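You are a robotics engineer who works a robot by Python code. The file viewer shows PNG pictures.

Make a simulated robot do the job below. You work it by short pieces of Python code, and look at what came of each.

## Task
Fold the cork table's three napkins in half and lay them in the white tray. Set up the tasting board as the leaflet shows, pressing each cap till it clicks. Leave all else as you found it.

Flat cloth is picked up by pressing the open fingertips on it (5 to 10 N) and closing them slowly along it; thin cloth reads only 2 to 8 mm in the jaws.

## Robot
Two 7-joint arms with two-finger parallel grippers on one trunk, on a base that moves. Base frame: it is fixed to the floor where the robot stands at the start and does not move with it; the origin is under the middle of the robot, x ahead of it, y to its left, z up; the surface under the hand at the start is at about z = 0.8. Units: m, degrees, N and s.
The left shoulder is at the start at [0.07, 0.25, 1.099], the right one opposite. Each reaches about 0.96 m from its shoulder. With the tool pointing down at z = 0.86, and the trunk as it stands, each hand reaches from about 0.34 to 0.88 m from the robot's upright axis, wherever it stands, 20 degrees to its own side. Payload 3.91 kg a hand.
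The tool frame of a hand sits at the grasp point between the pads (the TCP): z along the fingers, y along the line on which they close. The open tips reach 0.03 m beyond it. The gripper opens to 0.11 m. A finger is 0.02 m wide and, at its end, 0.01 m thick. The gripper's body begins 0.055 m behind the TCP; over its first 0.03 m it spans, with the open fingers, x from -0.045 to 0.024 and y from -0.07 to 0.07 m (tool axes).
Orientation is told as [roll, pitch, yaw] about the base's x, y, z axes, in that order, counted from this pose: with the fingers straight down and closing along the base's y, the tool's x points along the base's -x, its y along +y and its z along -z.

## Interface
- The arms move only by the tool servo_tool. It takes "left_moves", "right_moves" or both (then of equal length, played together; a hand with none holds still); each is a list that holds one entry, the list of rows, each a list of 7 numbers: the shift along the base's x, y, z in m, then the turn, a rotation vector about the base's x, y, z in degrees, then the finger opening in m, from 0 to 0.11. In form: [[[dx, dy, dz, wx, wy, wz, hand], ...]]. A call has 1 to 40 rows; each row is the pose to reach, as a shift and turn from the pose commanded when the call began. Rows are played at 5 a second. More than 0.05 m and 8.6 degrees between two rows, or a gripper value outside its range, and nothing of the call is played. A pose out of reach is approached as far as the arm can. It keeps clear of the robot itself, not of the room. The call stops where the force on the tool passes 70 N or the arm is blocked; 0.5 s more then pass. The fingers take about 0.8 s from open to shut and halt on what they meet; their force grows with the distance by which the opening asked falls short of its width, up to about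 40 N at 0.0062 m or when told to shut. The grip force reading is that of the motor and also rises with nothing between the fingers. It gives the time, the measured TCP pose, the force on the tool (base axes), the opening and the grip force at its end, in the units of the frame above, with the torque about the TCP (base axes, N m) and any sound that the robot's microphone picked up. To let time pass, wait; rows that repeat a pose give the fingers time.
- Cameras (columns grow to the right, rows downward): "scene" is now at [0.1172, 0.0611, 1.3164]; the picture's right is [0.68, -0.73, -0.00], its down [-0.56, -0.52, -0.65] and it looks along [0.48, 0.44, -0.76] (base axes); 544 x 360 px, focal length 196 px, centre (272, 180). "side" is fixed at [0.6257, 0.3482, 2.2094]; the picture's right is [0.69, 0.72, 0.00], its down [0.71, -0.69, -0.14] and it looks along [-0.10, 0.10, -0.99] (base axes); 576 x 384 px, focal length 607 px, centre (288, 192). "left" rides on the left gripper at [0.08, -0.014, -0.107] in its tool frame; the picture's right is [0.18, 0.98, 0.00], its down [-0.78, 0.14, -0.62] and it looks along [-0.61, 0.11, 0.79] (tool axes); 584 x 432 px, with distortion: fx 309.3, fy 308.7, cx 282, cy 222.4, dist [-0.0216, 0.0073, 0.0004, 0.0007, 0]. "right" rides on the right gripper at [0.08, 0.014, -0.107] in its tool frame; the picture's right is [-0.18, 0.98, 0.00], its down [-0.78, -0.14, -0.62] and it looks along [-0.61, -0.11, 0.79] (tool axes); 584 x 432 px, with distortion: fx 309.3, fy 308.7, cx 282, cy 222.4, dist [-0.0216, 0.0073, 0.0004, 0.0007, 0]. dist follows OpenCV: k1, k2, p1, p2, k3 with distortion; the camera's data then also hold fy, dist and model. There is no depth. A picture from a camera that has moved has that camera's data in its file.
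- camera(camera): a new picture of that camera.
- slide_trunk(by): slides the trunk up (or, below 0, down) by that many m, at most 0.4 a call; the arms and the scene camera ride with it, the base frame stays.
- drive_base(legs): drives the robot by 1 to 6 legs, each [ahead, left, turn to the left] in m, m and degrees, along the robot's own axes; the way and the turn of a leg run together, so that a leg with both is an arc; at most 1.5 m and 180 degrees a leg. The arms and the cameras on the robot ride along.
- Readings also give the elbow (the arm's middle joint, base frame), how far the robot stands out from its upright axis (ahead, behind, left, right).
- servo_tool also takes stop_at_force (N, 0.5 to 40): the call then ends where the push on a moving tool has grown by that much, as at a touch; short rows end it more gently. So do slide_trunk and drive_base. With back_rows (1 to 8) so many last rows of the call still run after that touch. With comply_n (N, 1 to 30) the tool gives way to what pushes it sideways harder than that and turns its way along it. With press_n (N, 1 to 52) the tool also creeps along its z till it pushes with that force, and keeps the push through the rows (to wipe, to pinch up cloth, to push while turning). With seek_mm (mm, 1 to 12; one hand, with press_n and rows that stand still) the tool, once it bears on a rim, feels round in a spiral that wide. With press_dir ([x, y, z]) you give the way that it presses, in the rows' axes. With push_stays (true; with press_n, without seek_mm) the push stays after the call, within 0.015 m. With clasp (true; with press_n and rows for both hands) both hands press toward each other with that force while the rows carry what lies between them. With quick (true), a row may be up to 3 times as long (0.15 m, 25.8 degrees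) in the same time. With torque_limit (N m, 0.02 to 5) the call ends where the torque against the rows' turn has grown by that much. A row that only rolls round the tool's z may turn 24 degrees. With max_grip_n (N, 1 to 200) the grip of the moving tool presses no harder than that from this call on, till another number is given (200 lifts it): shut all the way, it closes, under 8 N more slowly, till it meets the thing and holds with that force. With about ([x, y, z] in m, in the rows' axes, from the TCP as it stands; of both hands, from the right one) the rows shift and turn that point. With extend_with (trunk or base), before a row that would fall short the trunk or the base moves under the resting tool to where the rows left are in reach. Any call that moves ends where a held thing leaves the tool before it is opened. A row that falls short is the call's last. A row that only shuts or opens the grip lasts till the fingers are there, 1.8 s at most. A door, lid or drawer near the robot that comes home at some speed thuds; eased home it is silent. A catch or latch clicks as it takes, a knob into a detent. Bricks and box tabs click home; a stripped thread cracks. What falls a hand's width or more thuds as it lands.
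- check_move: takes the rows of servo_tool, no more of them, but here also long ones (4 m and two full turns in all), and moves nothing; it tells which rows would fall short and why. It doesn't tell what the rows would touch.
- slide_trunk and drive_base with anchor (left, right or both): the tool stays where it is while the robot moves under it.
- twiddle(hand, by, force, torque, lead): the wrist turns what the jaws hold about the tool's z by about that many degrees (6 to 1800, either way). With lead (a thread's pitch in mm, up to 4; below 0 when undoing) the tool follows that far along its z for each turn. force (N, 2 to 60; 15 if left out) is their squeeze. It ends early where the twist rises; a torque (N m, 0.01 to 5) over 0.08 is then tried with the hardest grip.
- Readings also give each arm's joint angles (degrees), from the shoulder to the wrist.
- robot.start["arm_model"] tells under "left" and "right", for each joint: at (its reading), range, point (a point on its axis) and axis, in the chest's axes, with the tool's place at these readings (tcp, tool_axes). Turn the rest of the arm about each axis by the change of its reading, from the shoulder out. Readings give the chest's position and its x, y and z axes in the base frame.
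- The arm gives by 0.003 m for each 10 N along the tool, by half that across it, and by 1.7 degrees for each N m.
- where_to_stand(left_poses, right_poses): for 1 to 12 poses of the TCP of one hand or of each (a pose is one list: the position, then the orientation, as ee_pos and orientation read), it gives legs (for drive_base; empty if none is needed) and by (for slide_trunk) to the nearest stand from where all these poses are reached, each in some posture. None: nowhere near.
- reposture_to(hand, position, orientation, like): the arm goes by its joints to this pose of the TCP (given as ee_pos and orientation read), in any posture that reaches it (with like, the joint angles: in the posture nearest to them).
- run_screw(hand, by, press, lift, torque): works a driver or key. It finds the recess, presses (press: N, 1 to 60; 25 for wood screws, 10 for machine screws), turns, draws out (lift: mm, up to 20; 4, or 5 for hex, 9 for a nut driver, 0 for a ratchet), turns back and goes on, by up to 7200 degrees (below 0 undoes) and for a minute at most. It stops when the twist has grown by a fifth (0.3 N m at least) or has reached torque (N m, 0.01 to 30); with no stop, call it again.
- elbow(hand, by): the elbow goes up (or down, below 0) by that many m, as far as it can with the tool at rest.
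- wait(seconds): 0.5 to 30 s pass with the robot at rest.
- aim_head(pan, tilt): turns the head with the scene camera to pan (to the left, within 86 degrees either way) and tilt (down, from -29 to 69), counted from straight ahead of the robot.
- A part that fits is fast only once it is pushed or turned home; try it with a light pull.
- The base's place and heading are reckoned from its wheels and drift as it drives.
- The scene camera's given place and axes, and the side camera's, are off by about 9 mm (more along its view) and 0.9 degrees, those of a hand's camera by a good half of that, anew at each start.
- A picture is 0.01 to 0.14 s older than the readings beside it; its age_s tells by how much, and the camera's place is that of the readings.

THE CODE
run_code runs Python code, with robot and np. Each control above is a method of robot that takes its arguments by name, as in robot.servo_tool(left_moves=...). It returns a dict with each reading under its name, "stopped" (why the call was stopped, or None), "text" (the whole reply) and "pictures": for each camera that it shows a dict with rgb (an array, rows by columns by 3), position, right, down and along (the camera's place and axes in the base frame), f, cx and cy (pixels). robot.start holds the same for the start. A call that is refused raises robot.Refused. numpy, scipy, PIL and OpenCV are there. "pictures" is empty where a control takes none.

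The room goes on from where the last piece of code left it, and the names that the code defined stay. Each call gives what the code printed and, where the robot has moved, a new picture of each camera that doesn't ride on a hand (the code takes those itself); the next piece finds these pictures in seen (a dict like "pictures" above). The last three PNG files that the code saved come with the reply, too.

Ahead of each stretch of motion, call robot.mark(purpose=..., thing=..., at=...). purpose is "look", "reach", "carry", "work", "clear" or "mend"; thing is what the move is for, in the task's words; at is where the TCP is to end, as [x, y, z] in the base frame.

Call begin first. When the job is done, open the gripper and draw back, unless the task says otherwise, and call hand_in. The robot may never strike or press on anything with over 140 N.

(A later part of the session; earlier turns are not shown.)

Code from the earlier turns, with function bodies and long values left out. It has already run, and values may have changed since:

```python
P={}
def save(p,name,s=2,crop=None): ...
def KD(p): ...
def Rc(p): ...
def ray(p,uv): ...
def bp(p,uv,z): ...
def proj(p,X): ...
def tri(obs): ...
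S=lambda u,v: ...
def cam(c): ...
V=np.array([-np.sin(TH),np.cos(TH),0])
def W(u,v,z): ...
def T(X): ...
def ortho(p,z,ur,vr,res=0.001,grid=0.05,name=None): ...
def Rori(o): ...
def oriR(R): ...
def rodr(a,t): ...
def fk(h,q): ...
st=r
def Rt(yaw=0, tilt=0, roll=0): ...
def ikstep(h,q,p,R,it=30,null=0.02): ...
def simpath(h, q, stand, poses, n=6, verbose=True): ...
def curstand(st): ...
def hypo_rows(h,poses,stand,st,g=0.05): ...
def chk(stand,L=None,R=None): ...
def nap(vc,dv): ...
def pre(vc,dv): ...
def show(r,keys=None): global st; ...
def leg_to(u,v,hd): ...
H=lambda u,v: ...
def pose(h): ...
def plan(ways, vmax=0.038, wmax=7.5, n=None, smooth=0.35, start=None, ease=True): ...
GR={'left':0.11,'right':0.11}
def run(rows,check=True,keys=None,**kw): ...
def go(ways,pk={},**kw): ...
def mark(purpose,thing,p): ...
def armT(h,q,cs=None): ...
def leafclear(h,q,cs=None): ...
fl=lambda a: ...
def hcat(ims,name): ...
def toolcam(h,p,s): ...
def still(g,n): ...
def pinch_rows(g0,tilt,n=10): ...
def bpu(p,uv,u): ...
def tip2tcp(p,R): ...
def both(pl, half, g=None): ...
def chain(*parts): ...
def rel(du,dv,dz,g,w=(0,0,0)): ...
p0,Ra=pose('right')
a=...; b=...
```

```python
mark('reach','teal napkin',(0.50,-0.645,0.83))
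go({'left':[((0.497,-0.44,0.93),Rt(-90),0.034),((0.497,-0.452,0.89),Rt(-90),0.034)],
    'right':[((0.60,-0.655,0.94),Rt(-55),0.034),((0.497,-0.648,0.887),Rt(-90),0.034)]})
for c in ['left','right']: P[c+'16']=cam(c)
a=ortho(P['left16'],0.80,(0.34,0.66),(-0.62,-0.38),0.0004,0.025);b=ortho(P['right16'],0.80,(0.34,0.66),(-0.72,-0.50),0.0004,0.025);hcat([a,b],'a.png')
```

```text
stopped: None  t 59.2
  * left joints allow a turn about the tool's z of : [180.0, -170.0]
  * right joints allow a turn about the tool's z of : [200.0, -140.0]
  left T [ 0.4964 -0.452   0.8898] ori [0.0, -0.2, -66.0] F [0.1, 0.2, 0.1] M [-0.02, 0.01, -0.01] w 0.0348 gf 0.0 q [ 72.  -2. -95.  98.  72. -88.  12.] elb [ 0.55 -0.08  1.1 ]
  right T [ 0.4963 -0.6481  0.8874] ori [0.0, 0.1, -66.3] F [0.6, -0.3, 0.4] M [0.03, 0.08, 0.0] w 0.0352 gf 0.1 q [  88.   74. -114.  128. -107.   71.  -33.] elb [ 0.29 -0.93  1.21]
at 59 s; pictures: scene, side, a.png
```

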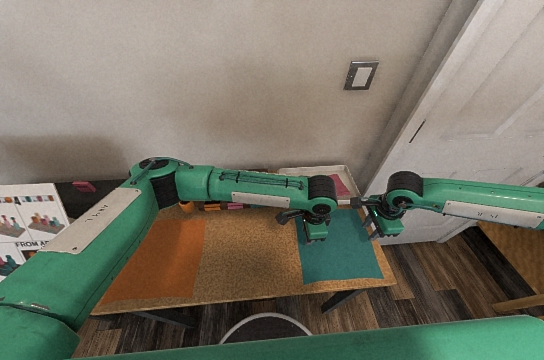

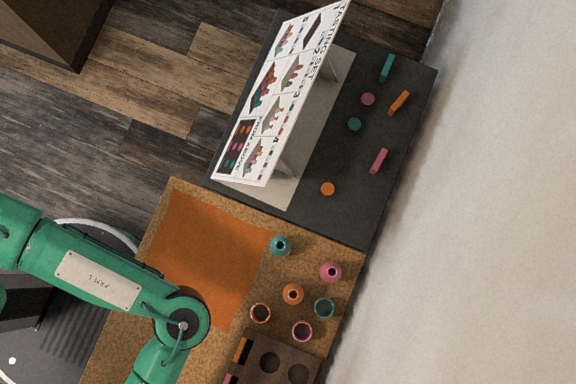

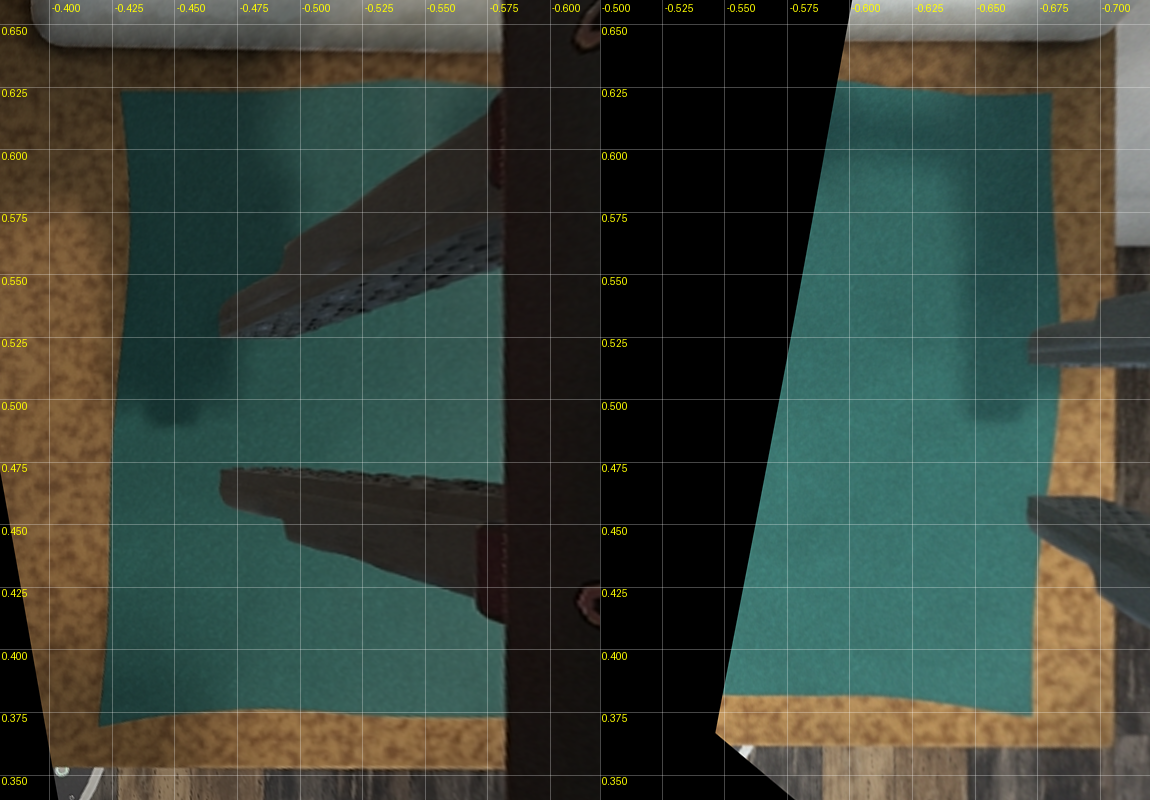

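```python
def bal(r,r0):
    for h in ['left','right']:
        F=T(r[h+'_wrist_force'])-T(r0[h+'_wrist_force']);M=T(r[h+'_moment'])-T(r0[h+'_moment'])
        print(h,'F',F,'load centre along u %.4f'%((-0.03*F[0]-M[1])/F[2]),'roll',r[h+'_orientation'][0])
r0=go({'left':[((0.5025,-0.454,0.836),Rt(-90,0.2),0.034)],'right':[((0.4995,-0.648,0.833),Rt(-90,-0.1),0.034)]})
r=run({'left':still(0.034,6),'right':still(0.034,6)},check=False,press_n=9)
bal(r,r0)
for c in ['left','right']: P[c+'17']=cam(c)
def two(n,vl,vr,name='a.png'):
    a=ortho(P['left'+n],0.80,(0.35,0.65),(vl-0.10,vl+0.06),0.0003,0.025);b=ortho(P['right'+n],0.80,(0.35,0.65),(vr-0.06,vr+0.10),0.0003,0.025);hcat([a,b],name)
two('17',-0.454,-0.648)
```

```text
stopped: None  t 60.4
  * left joints allow a turn about the tool's z of : [180.0, -190.0]
  * right joints allow a turn about the tool's z of : [200.0, -140.0]
  left T [ 0.5025 -0.4537  0.8364] ori [0.4, 0.3, -65.9] F [0.1, 0.1, 0.2] M [-0.02, 0.01, 0.0] w 0.0348 gf 0.0 q [ 69.  -2. -99.  94.  68. -84.  10.] elb [ 0.54 -0.09  1.07]
  right T [ 0.4993 -0.6477  0.8329] ori [-0.1, 0.1, -66.1] F [0.3, -0.1, 0.5] M [0.01, 0.04, 0.0] w 0.0352 gf 0.0 q [  82.   70. -116.  124. -112.   65.  -31.] elb [ 0.31 -0.92  1.19]
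stopped: None  t 61.8
  * left_mean force : [0.77, 1.06, 6.63]
  * right_mean force : [0.53, -1.47, 5.98]
  * left joints allow a turn about the tool's z of : [180.0, -190.0]
  * right joints allow a turn about the tool's z of : [200.0, -140.0]
  left T [ 0.5026 -0.4541  0.8315] ori [0.3, 0.2, -66.0] F [0.7, 1.4, 10.4] M [-0.03, 0.15, -0.01] w 0.0348 gf 0.1 q [ 69.  -2. -99.  93.  68. -84.   9.] elb [ 0.54 -0.09  1.07]
  right T [ 0.4997 -0.6474  0.8279] ori [0.0, -0.1, -66.2] F [0.7, -2.1, 8.2] M [-0.07, -0.01, -0.03] w 0.033 gf 2.4 q [  82.   70. -116.  123. -113.   64.  -31.] elb [ 0.31 -0.92  1.19]
left F [ 1.0769  0.9436 10.2   ] load centre along u -0.0161 roll 0.3
right F [-0.4481 -1.9898  7.7   ] load centre along u 0.0035 roll 0.0
at 62 s; pictures: scene, side, a.png
```

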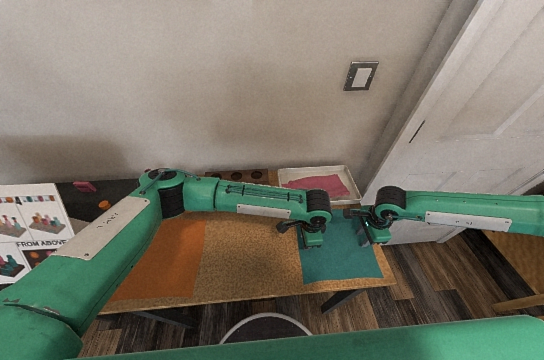

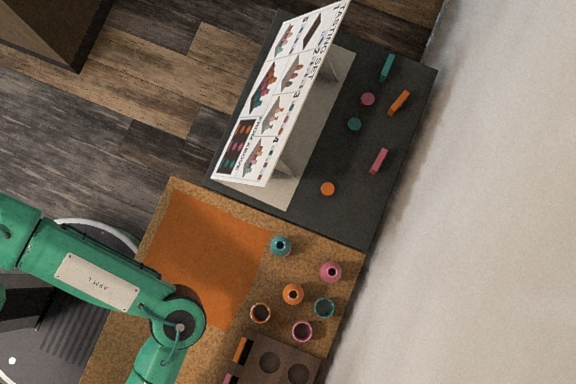

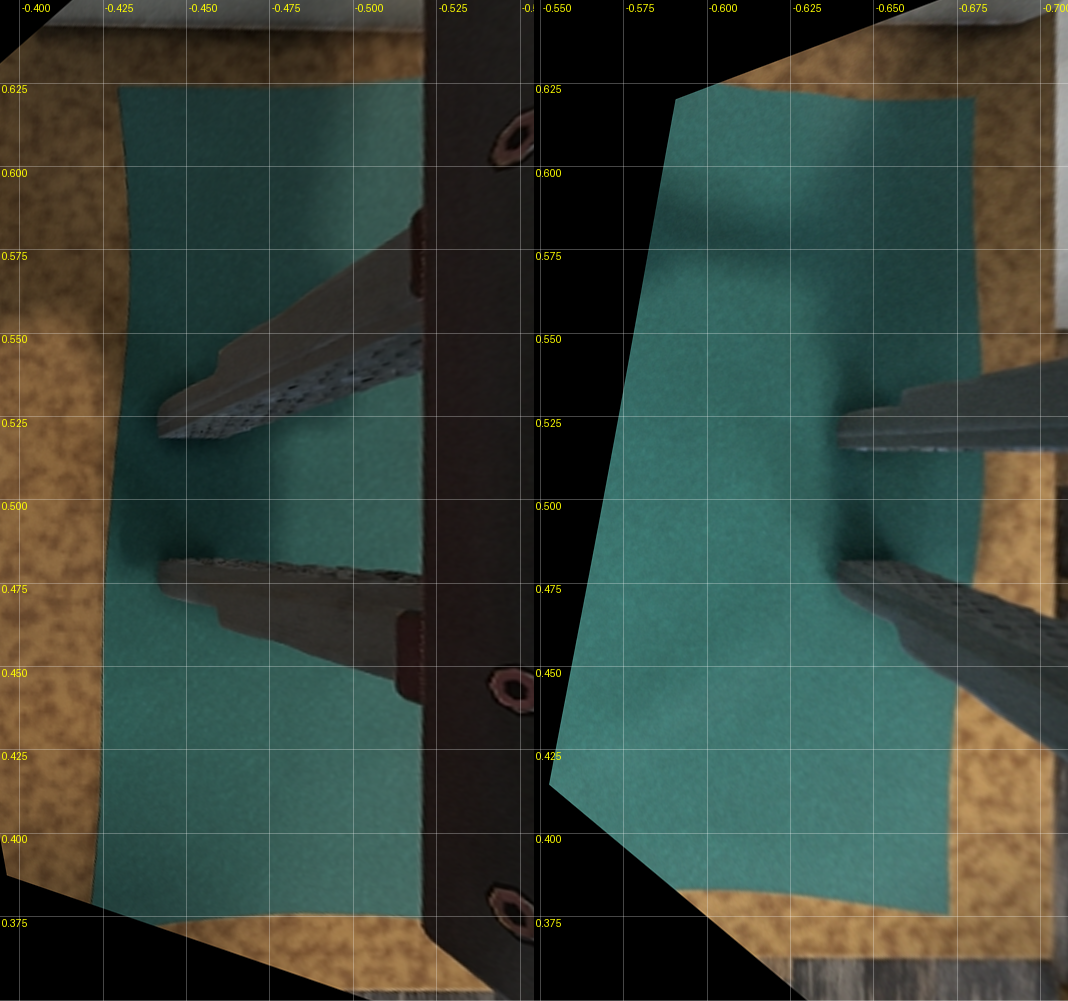

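```python
mark('work','teal napkin',(0.5025,-0.454,0.83))
def prow(gs,tilt): return [[0,0,0,*fl(V*tilt),float(g)] for g in gs]
r=run({'left':prow([0.034,0.034,0.029,0.024,0.019],0.65),'right':prow([0.034,0.034,0.029,0.024,0.019],0)},check=False,press_n=9)
bal(r,r0)
for c in ['left','right']: P[c+'18']=cam(c)
two('18',-0.454,-0.648)
```

```text
stopped: None  t 63.7
  * left_mean force : [0.9, 0.74, 8.96]
  * right_mean force : [1.42, -0.38, 8.48]
  * left joints allow a turn about the tool's z of : [180.0, -190.0]
  * right joints allow a turn about the tool's z of : [200.0, -140.0]
  left T [ 0.5031 -0.454   0.8315] ori [-0.1, 0.1, -66.1] F [2.4, 0.8, 8.9] M [0.11, -0.16, -0.02] w 0.018 gf 2.6 q [ 69.  -2. -99.  93.  68. -84.   9.] elb [ 0.54 -0.09  1.07]
  right T [ 0.5013 -0.6475  0.8278] ori [-0.1, -0.1, -66.1] F [2.4, 0.9, 10.0] M [0.02, -0.18, 0.01] w 0.0173 gf 2.1 q [  82.   70. -116.  123. -113.   64.  -31.] elb [ 0.31 -0.92  1.19]
left F [ 2.3859 -0.296   8.7   ] load centre along u 0.0157 roll -0.1
right F [2.3252 0.0594 9.5   ] load centre along u 0.0142 roll -0.1
at 64 s; pictures: scene, side, a.png
```

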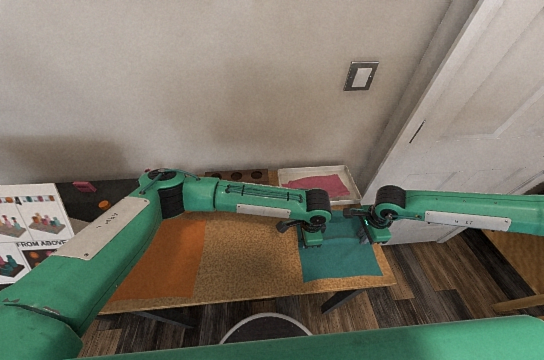

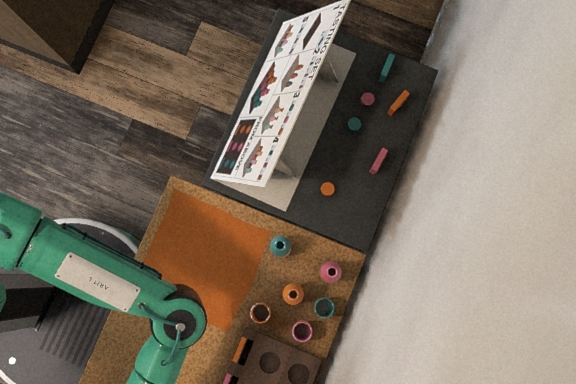

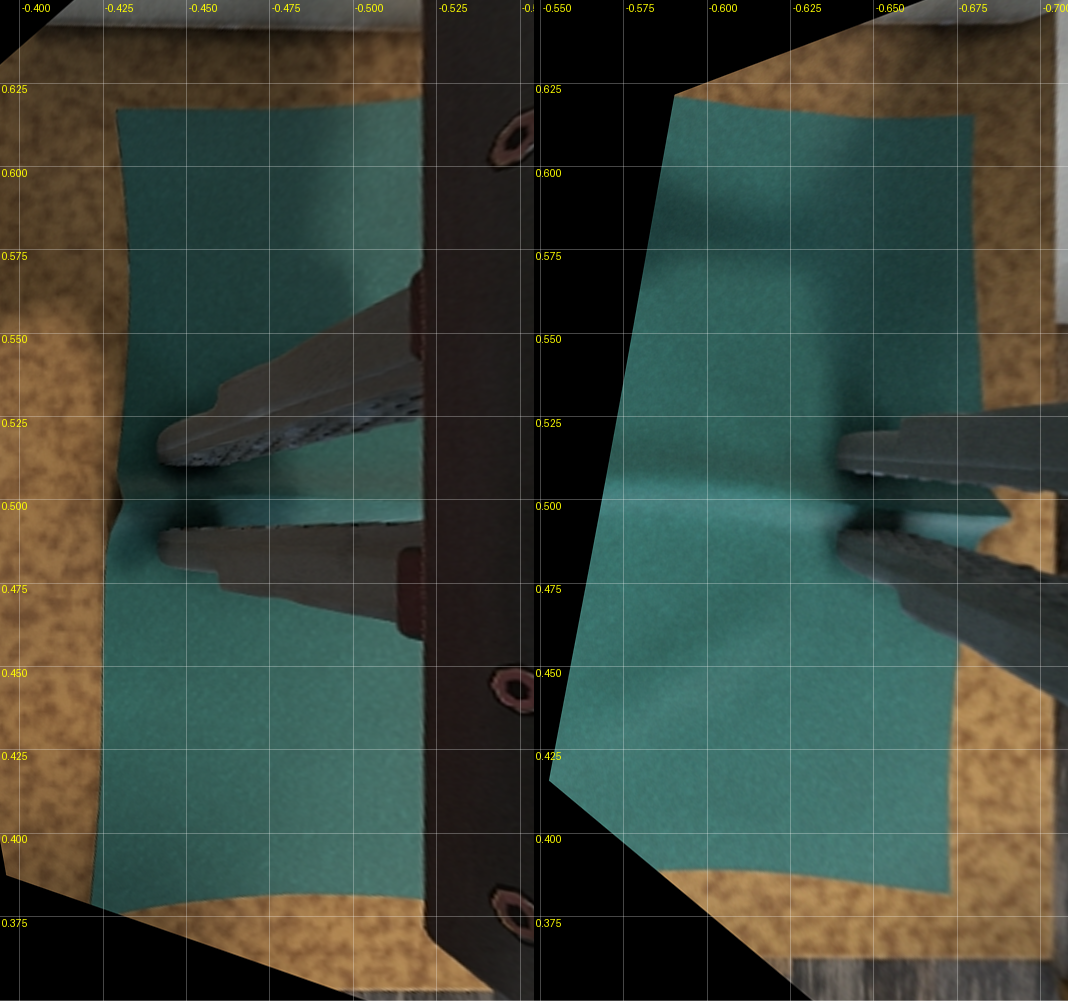

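```python
r=run({'left':prow([0.019,0.013,0.007,0.0],-0.3),'right':prow([0.019,0.013,0.007,0.0],-0.3)},check=False,press_n=9)
bal(r,r0)
for c in ['left','right']: P[c+'19']=cam(c)
two('19',-0.454,-0.648)
```

```text
stopped: None  t 65.3
  * left_mean force : [0.56, 0.74, 8.93]
  * right_mean force : [-0.47, -0.18, 9.13]
  * left joints allow a turn about the tool's z of : [180.0, -190.0]
  * right joints allow a turn about the tool's z of : [200.0, -140.0]
  left T [ 0.5022 -0.4541  0.8315] ori [0.1, 0.2, -65.9] F [0.2, 0.8, 9.4] M [0.05, -0.02, 0.03] w 0.0018 gf 39.8 q [ 68.  -2. -99.  93.  68. -84.   9.] elb [ 0.54 -0.09  1.07]
  right T [ 0.4995 -0.6475  0.8277] ori [0.0, 0.0, -66.1] F [-0.3, 0.1, 7.2] M [-0.02, 0.03, -0.01] w 0.0018 gf 35.9 q [  81.   70. -116.  123. -113.   64.  -31.] elb [ 0.31 -0.92  1.19]
left F [0.3761 0.5988 9.2   ] load centre along u 0.0048 roll 0.1
right F [-0.4668  0.4268  6.7   ] load centre along u 0.0016 roll 0.0
at 65 s; pictures: scene, side, a.png
```

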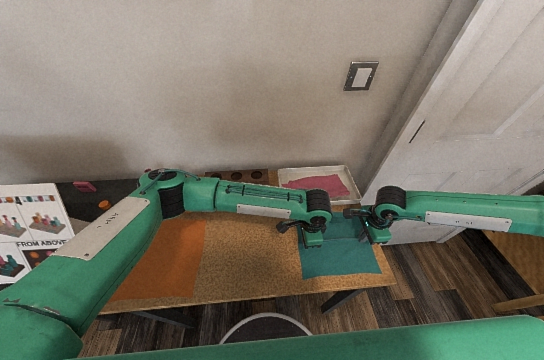

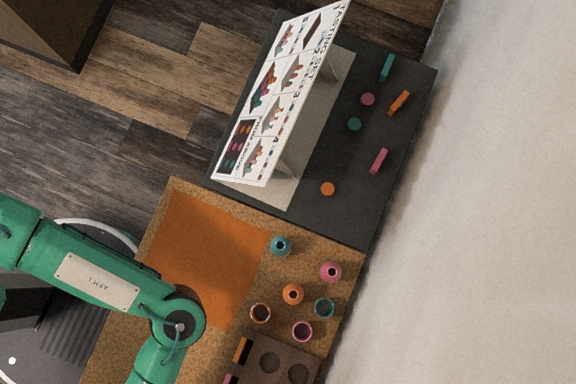

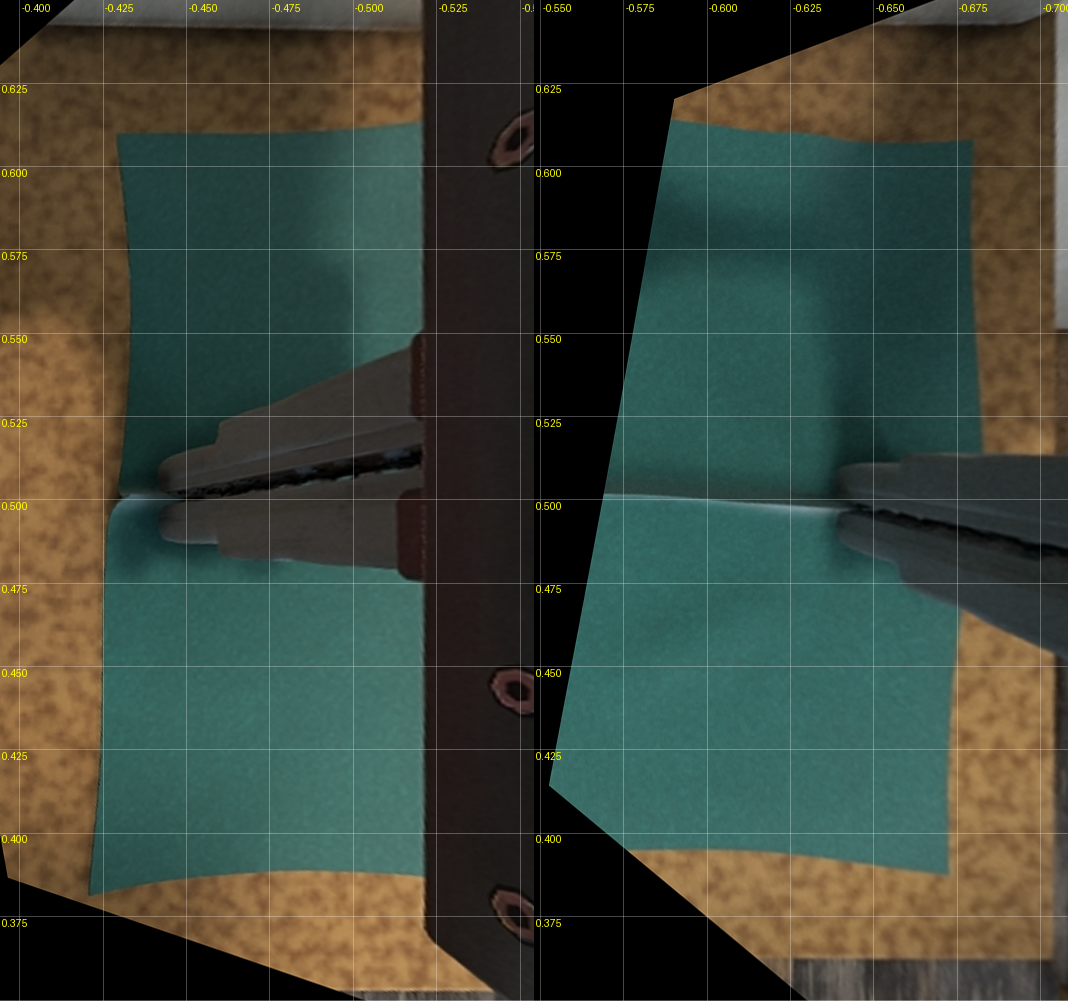

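```python
mark('work','teal napkin',(0.52,-0.454,0.99))
go(both([(0.501,-0.551,0.87,0),(0.515,-0.55,0.955,2)],0.0967,0),pk=dict(vmax=0.024))
print([st[h+'_grip_width'] for h in ['left','right']])
P['scene20']=cam('scene');save(P['scene20'],'b.png',6,(250,140,430,300))
if min(st[h+'_grip_width'] for h in ['left','right'])>0.001:
    mark('carry','teal napkin',tip2tcp((0.692,-0.547+0.0967,0.824),Rt(-90,34)))
    go(both([(0.68,-0.548,0.968,17),(0.812,-0.547,0.948,30)],0.0967,0),pk=dict(vmax=0.03))
for c in ['left','right','scene']: P[c+'21']=cam(c)
save(P['left21'],'c.png');save(P['scene21'],'a.png',6,(230,100,410,260))
```

```text
stopped: None  t 67.6
  * left joints allow a turn about the tool's z of : [180.0, -160.0]
  * right joints allow a turn about the tool's z of : [200.0, -130.0]
  left T [ 0.514  -0.4536  0.9834] ori [1.9, -0.1, -65.9] F [0.3, 0.1, -0.2] M [-0.06, 0.03, 0.0] w 0.0018 gf 40.5 q [ 80.  -2. -88. 100.  78. -94.  12.] elb [ 0.56 -0.09  1.15]
  right T [ 0.5137 -0.6471  0.9802] ori [1.9, 0.3, -65.8] F [0.1, 0.2, 0.1] M [0.0, 0.04, -0.01] w 0.0018 gf 35.5 q [  95.   76. -104.  131.  -97.   80.  -36.] elb [ 0.27 -0.93  1.23]
[0.0018, 0.0018]
stopped: None  t 70.7
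  * left joints allow a turn about the tool's z of : [160.0, -210.0]
  * right joints allow a turn about the tool's z of : [220.0, -140.0]
  left T [ 0.7978 -0.4502  0.9752] ori [29.9, -0.1, -66.3] F [2.8, -2.9, 1.5] M [-0.06, 0.31, 0.04] w 0.002 gf 40.0 q [ 84.  -4. -94.  66.  57. -76. -13.] elb [ 0.56 -0.1   1.18]
  right T [ 0.7974 -0.6431  0.9723] ori [29.9, -0.1, -66.2] F [-1.2, 2.0, 0.1] M [0.08, 0.05, 0.04] w 0.0018 gf 34.8 q [  91.   54. -103.   95. -114.   57.  -40.] elb [ 0.41 -0.86  1.22]
at 71 s; pictures: scene, side, b.png, c.png, a.png
```

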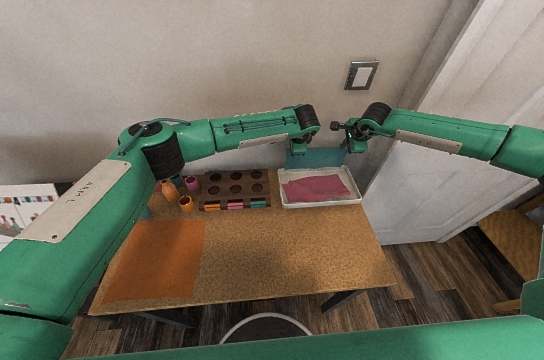

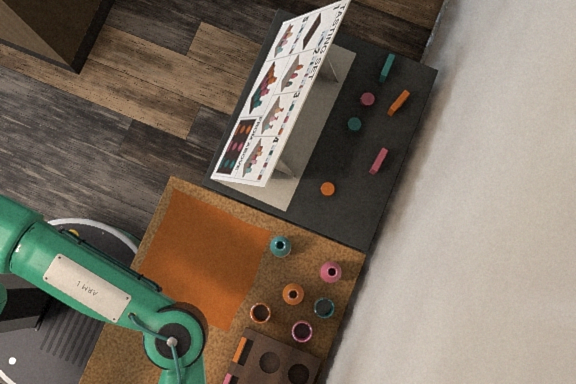

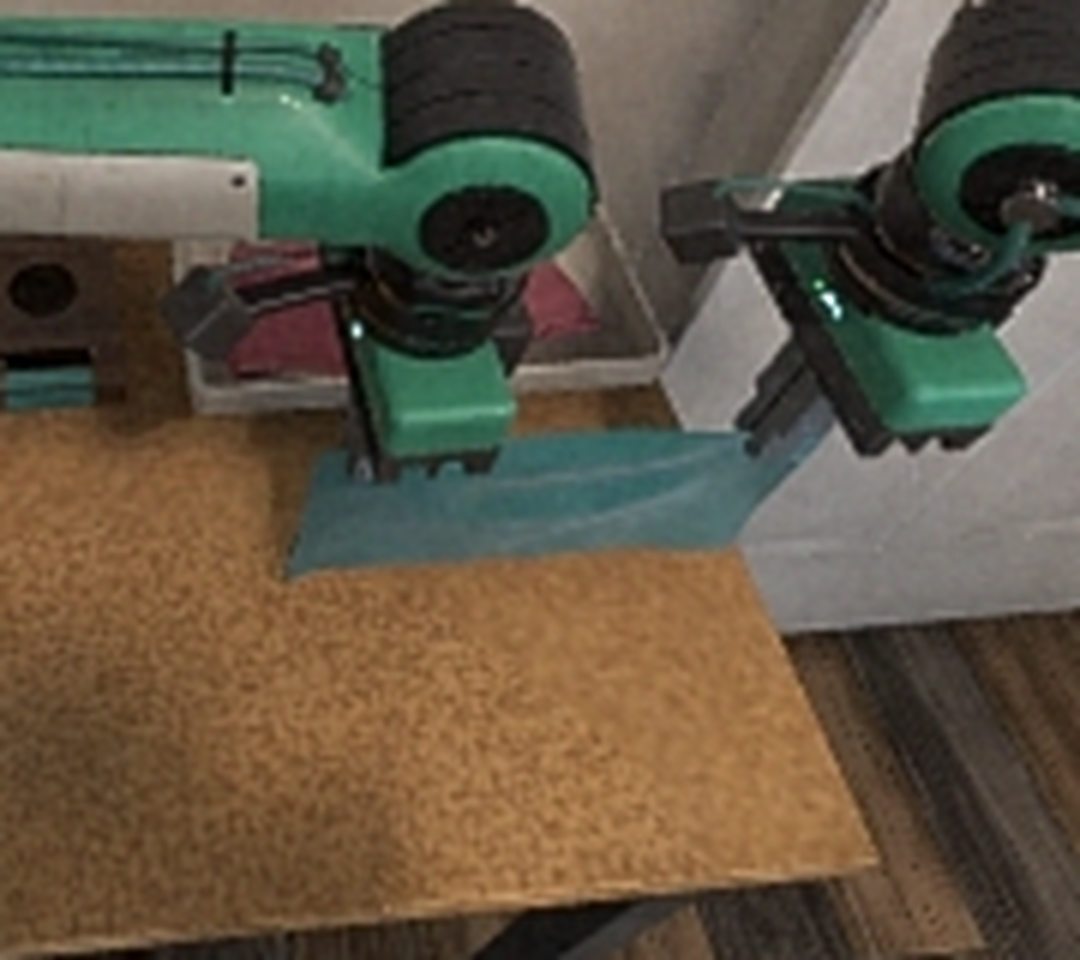

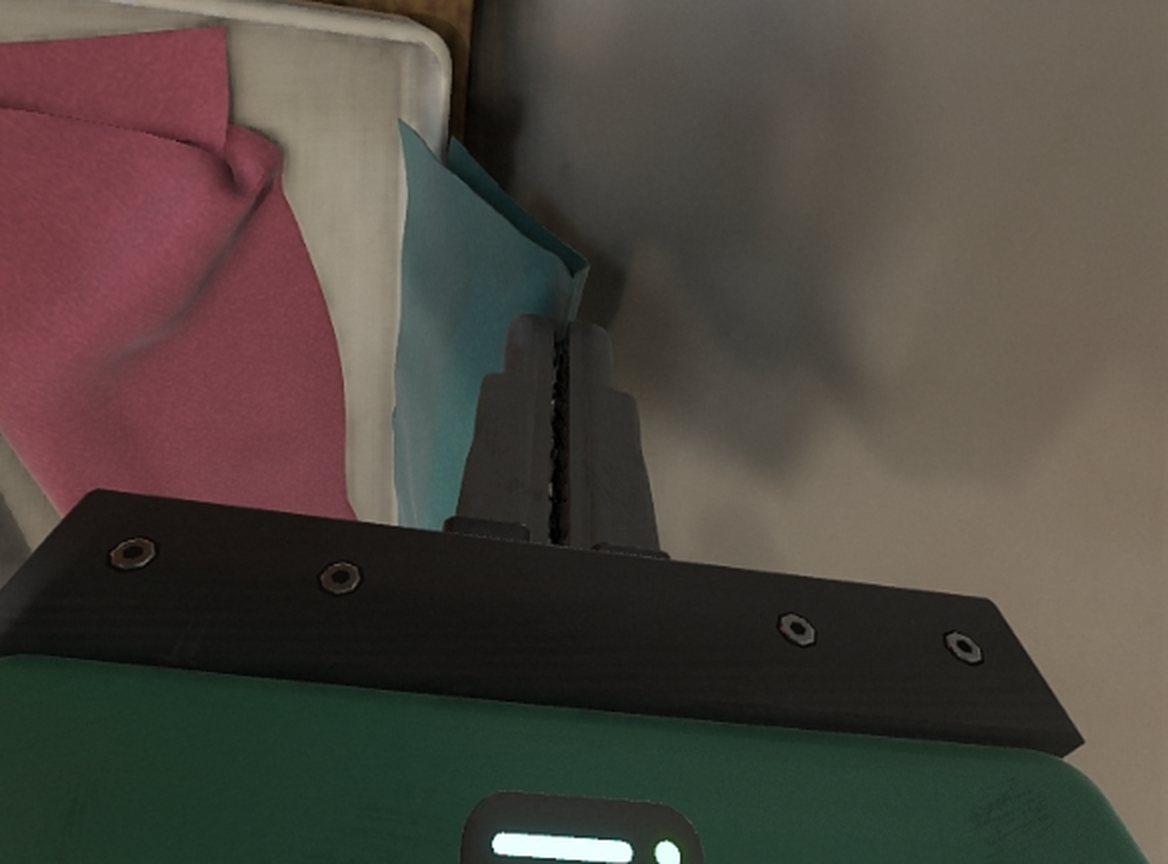

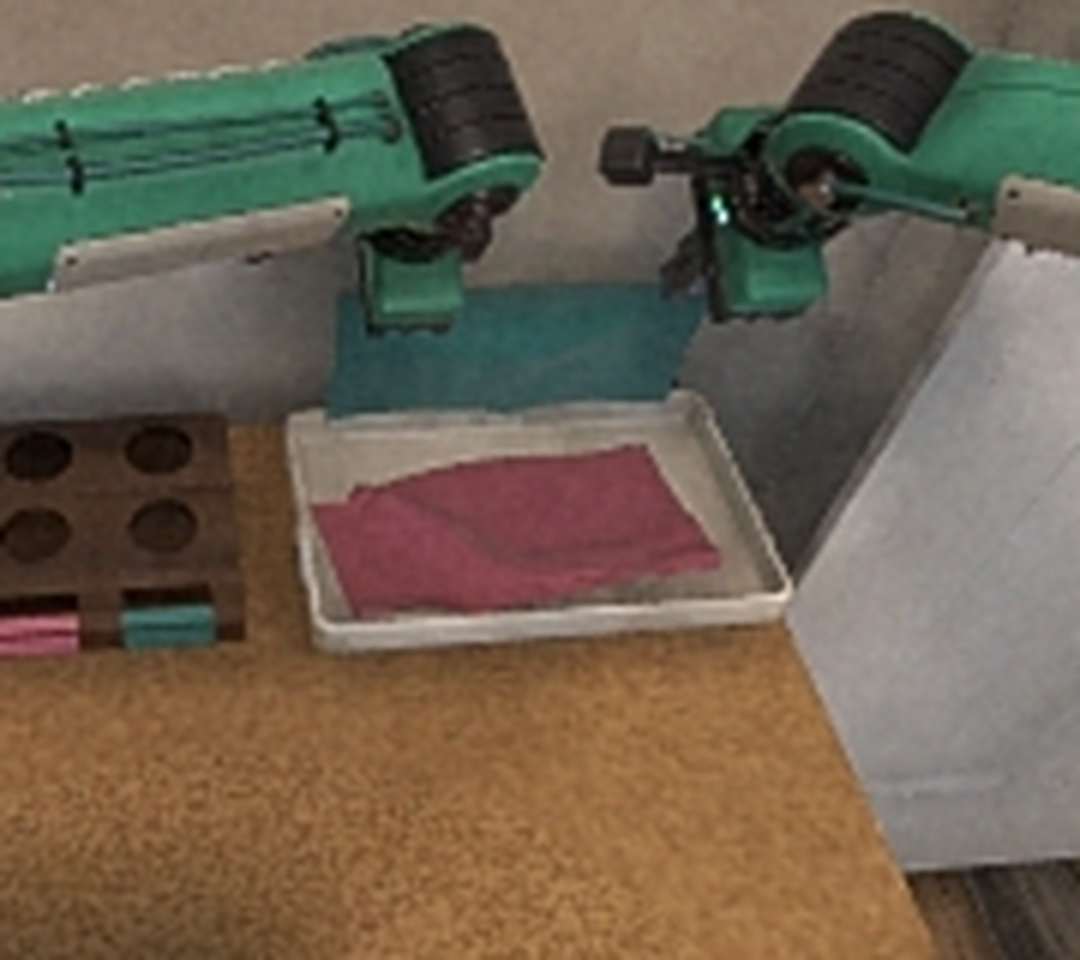

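```python
go(both([(0.803,-0.547,0.926,30),(0.742,-0.547,0.860,32),(0.696,-0.547,0.823,34)],0.0952,0),pk=dict(vmax=0.014))
for c in ['left','right','scene']: P[c+'22']=cam(c)
save(P['left22'],'b.png');save(P['right22'],'c.png')
```

```text
stopped: None  t 74.7
  * left joints allow a turn about the tool's z of : [200.0, -200.0]
  * right joints allow a turn about the tool's z of : [260.0, -180.0]
  left T [ 0.6784 -0.452   0.8489] ori [33.9, 0.0, -65.7] F [2.0, -0.5, 2.0] M [-0.05, 0.39, 0.07] w 0.002 gf 40.2 q [  75.   -3. -105.   83.   41.  -78.   10.] elb [ 0.55 -0.1   1.11]
  right T [ 0.6789 -0.643   0.8465] ori [34.2, 0.1, -66.0] F [0.2, 0.3, 0.4] M [-0.03, 0.1, -0.01] w 0.0018 gf 35.8 q [  76.   62. -107.  111. -144.   49.  -17.] elb [ 0.35 -0.9   1.16]
at 75 s; pictures: scene, side, b.png, c.png
```

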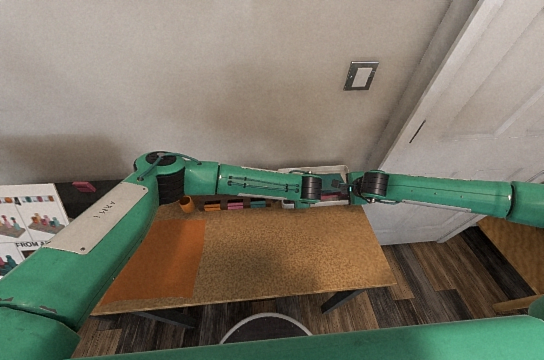

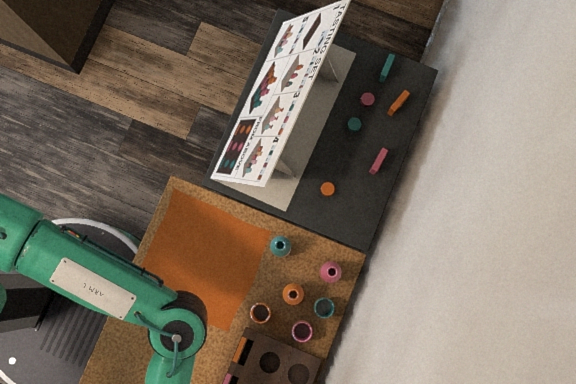

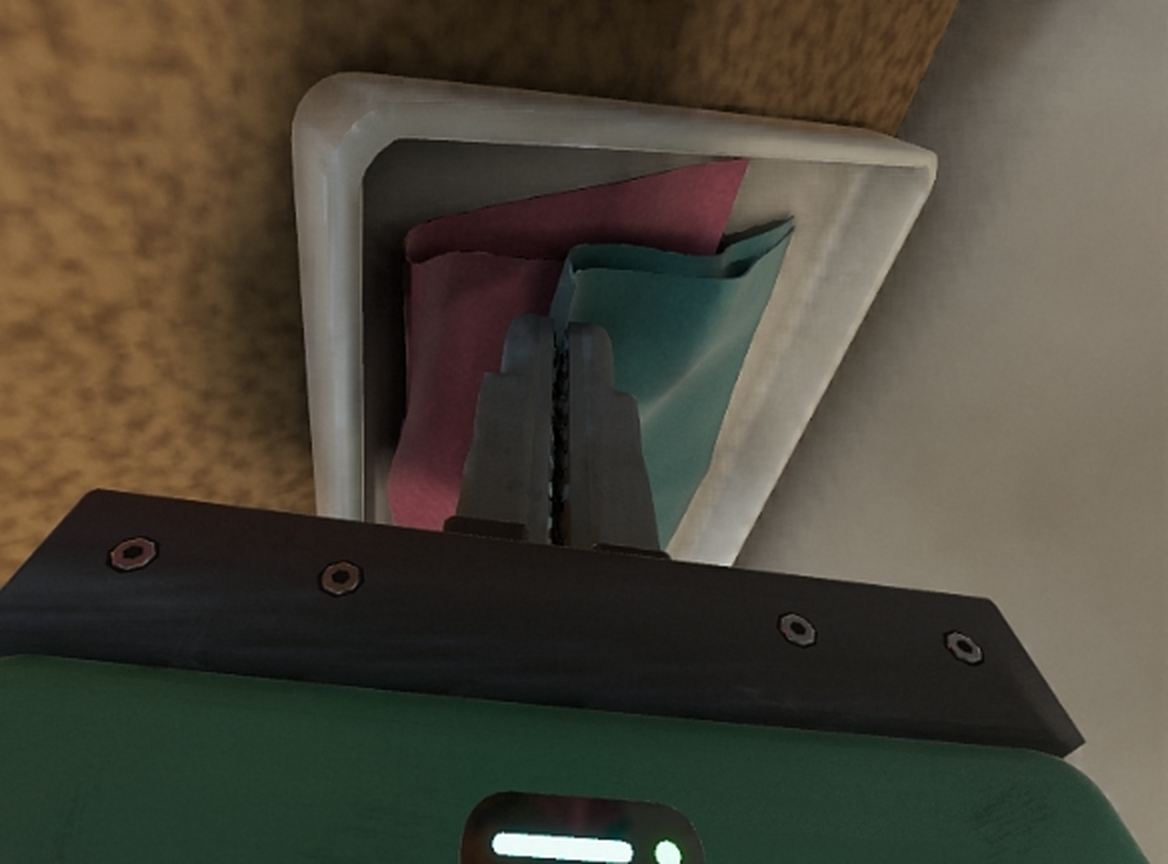

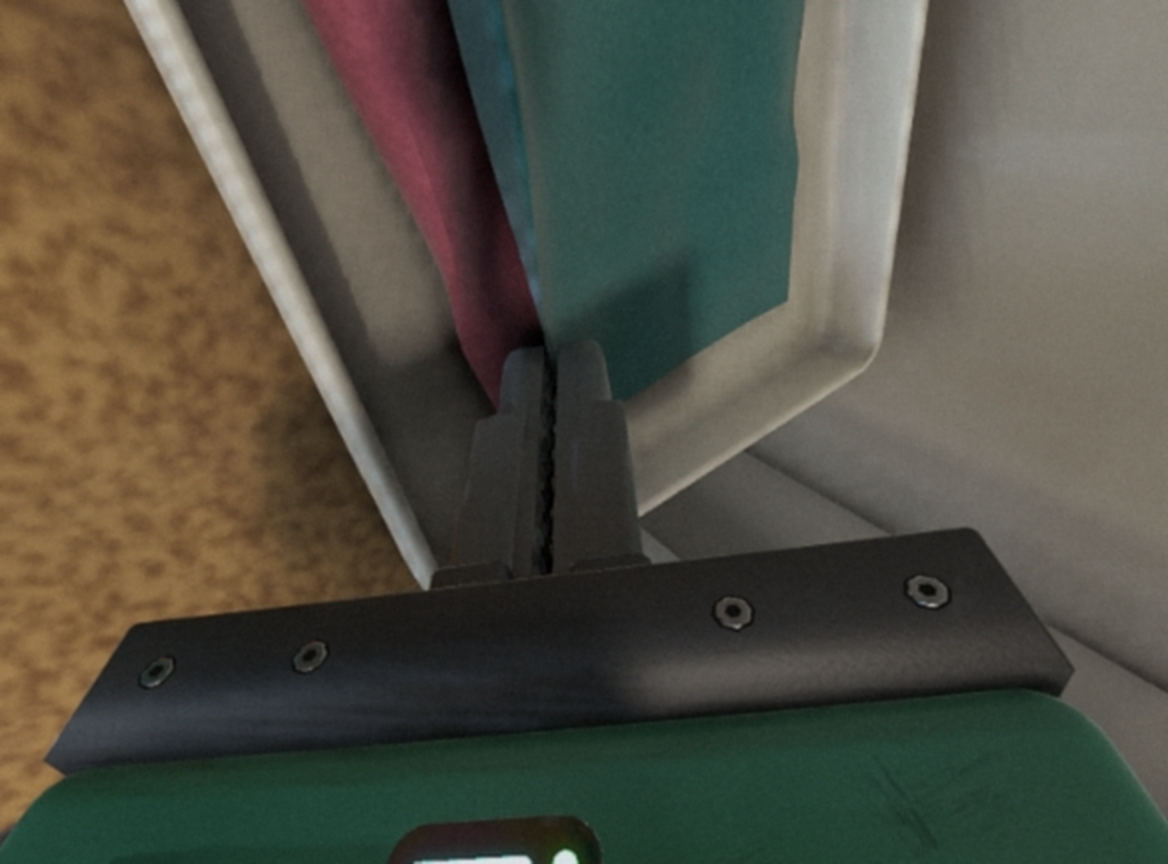

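```python
for n,obs in [('BR',[(P['left3'],H(633,99)),(P['scene3'],S(229,695))]),('TR',[(P['left3'],H(602,512)),(P['scene3'],S(135,458))])]:
    X,e=tri(obs);print(n,T(X),e)
print('BR left z=.802',T(bp(P['left3'],H(633,99),0.802)))
ortho(P['left3'],0.80,(0.33,0.70),(-0.15,0.30),0.0005,0.025,name='a.png')
R=Rt(-90)
wl=both([(0.683,-0.547,0.852,34,0.02),(0.62,-0.52,0.915,20,0.034)],0.0952)
wl['left']+=[((0.52,-0.10,0.95),R,0.034),((0.503,0.092,0.90),R,0.034)];wl['right']+=[((0.52,-0.285,0.947),R,0.034),((0.503,-0.084,0.897),R,0.034)]
GR['left']=GR['right']=0.018
rows=chain({'left':still(0.018,1),'right':still(0.018,1)},plan(wl,vmax=0.036))
print(len(rows['left']),robot.check_move(left_moves=[rows['left']],right_moves=[rows['right']])['text'])
q,out=simpath('left',st['left_joint angles'],curstand(st),[(w[0],w[1]) for w in wl['left']]+[((0.503,0.092,0.83),R)])
for o in out: print(leafclear('left',o[0]))
```

```text
BR [0.4438 0.1938 0.8259] [0.0024, 0.0024]
TR [0.5968 0.1927 1.0658] [0.0028, 0.0028]
BR left z=.802 [0.4446 0.1973 0.802 ]
22 every row is in reach
left [ 0.67 -0.45  0.88] err 0.000 0.0 [  75.   -2. -101.   85.   41.  -81.    7.] elbow [ 0.55 -0.09  1.11]
left [ 0.61 -0.42  0.94] err 0.000 0.0 [ 79.   3. -93.  96.  59. -89.   6.] elbow [ 0.56 -0.06  1.15]
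left [ 0.52 -0.1   0.95] err 0.000 0.0 [ 80.  53. -93. 129.  78. -85. -12.] elbow [0.42 0.26 1.17]
left [0.5  0.09 0.9 ] err 0.000 0.0 [ 73.  81. -94. 126.  75. -74. -42.] elbow [0.25 0.34 1.19]
left [0.5  0.09 0.83] err 0.000 0.0 [ 63.  77. -95. 121.  68. -67. -41.] elbow [0.27 0.34 1.17]
[0.236 0.248 0.607 0.545]
[0.209 0.221 0.58  0.518]
[0.148 0.139 0.263 0.211]
[0.305 0.097 0.077 0.061]
[0.278 0.073 0.065 0.026]
at 75 s; pictures: scene, side, a.png
```

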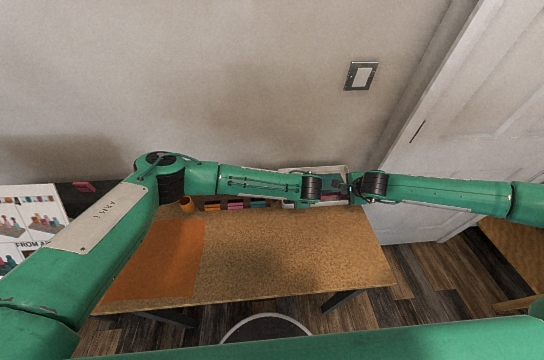

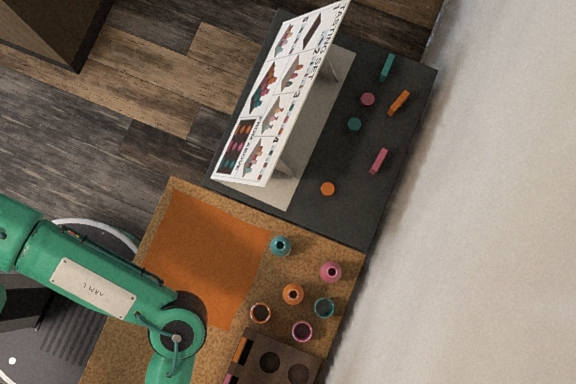

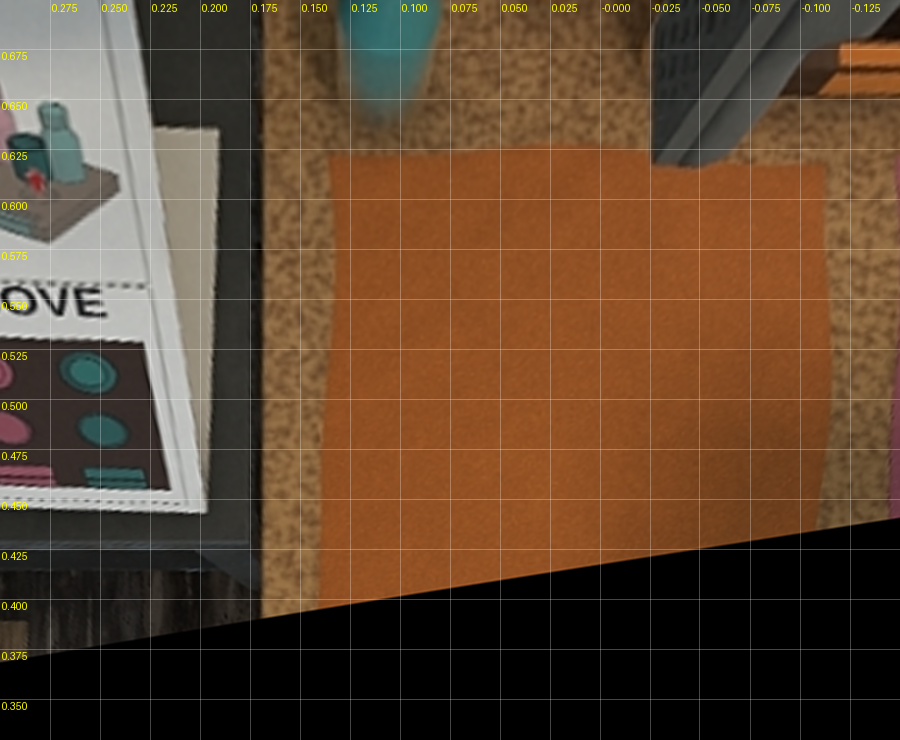

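```python
LEAF=np.array([[0.444+0.153*a,0.194+0.45*b,0.80+0.266*a] for a in np.linspace(0,1,40) for b in np.linspace(0,1,50)])
wl=both([(0.683,-0.547,0.852,34,0.02),(0.62,-0.52,0.915,20,0.034)],0.0952)
wl['left']+=[((0.515,-0.10,0.945),R,0.034),((0.50,0.088,0.895),R,0.034)];wl['right']+=[((0.515,-0.285,0.942),R,0.034),((0.498,-0.089,0.892),R,0.034)]
rows=chain({'left':still(0.018,1),'right':still(0.018,1)},plan(wl,vmax=0.036))
mark('clear','teal napkin',(0.61,-0.425,0.94))
n=6
mark('reach','orange napkin',(0.50,0.088,0.83))
run(rows)
print(leafclear('left',st['left_joint angles']))
for c in ['left','right','scene']: P[c+'23']=cam(c)
a=ortho(P['left23'],0.80,(0.34,0.66),(-0.06,0.22),0.0004,0.025);b=ortho(P['right23'],0.80,(0.34,0.66),(-0.16,0.06),0.0004,0.025);hcat([a,b],'a.png')
save(P['scene23'],'b.png',8,(270,150,380,220))
print(chk(curstand(st),[((0.50,0.088,0.83),R)]+nap(0,0.088)[1:],[((0.50,-0.088,0.83),R)]+nap(0,-0.088)[1:]))
```

```text
stopped: None  t 80.5
  * left joints allow a turn about the tool's z of : [130.0, -210.0]
  * right joints allow a turn about the tool's z of : [180.0, -180.0]
  left T [0.5006 0.0885 0.8949] ori [0.3, -0.2, -66.1] F [0.0, 0.1, 0.2] M [0.0, -0.01, -0.01] w 0.034 gf 0.1 q [ 72.  81. -95. 128.  74. -74. -40.] elb [0.25 0.34 1.19]
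  right T [ 0.4989 -0.0894  0.8924] ori [0.1, -0.3, -66.0] F [0.3, 0.2, 0.2] M [-0.03, 0.05, 0.0] w 0.0338 gf 0.1 q [  79.  -11. -100.   88. -101.   82.   11.] elb [ 0.54 -0.45  1.14]
[0.298 0.092 0.072 0.058]
every row is in reach
at 81 s; pictures: scene, side, a.png, b.png
```

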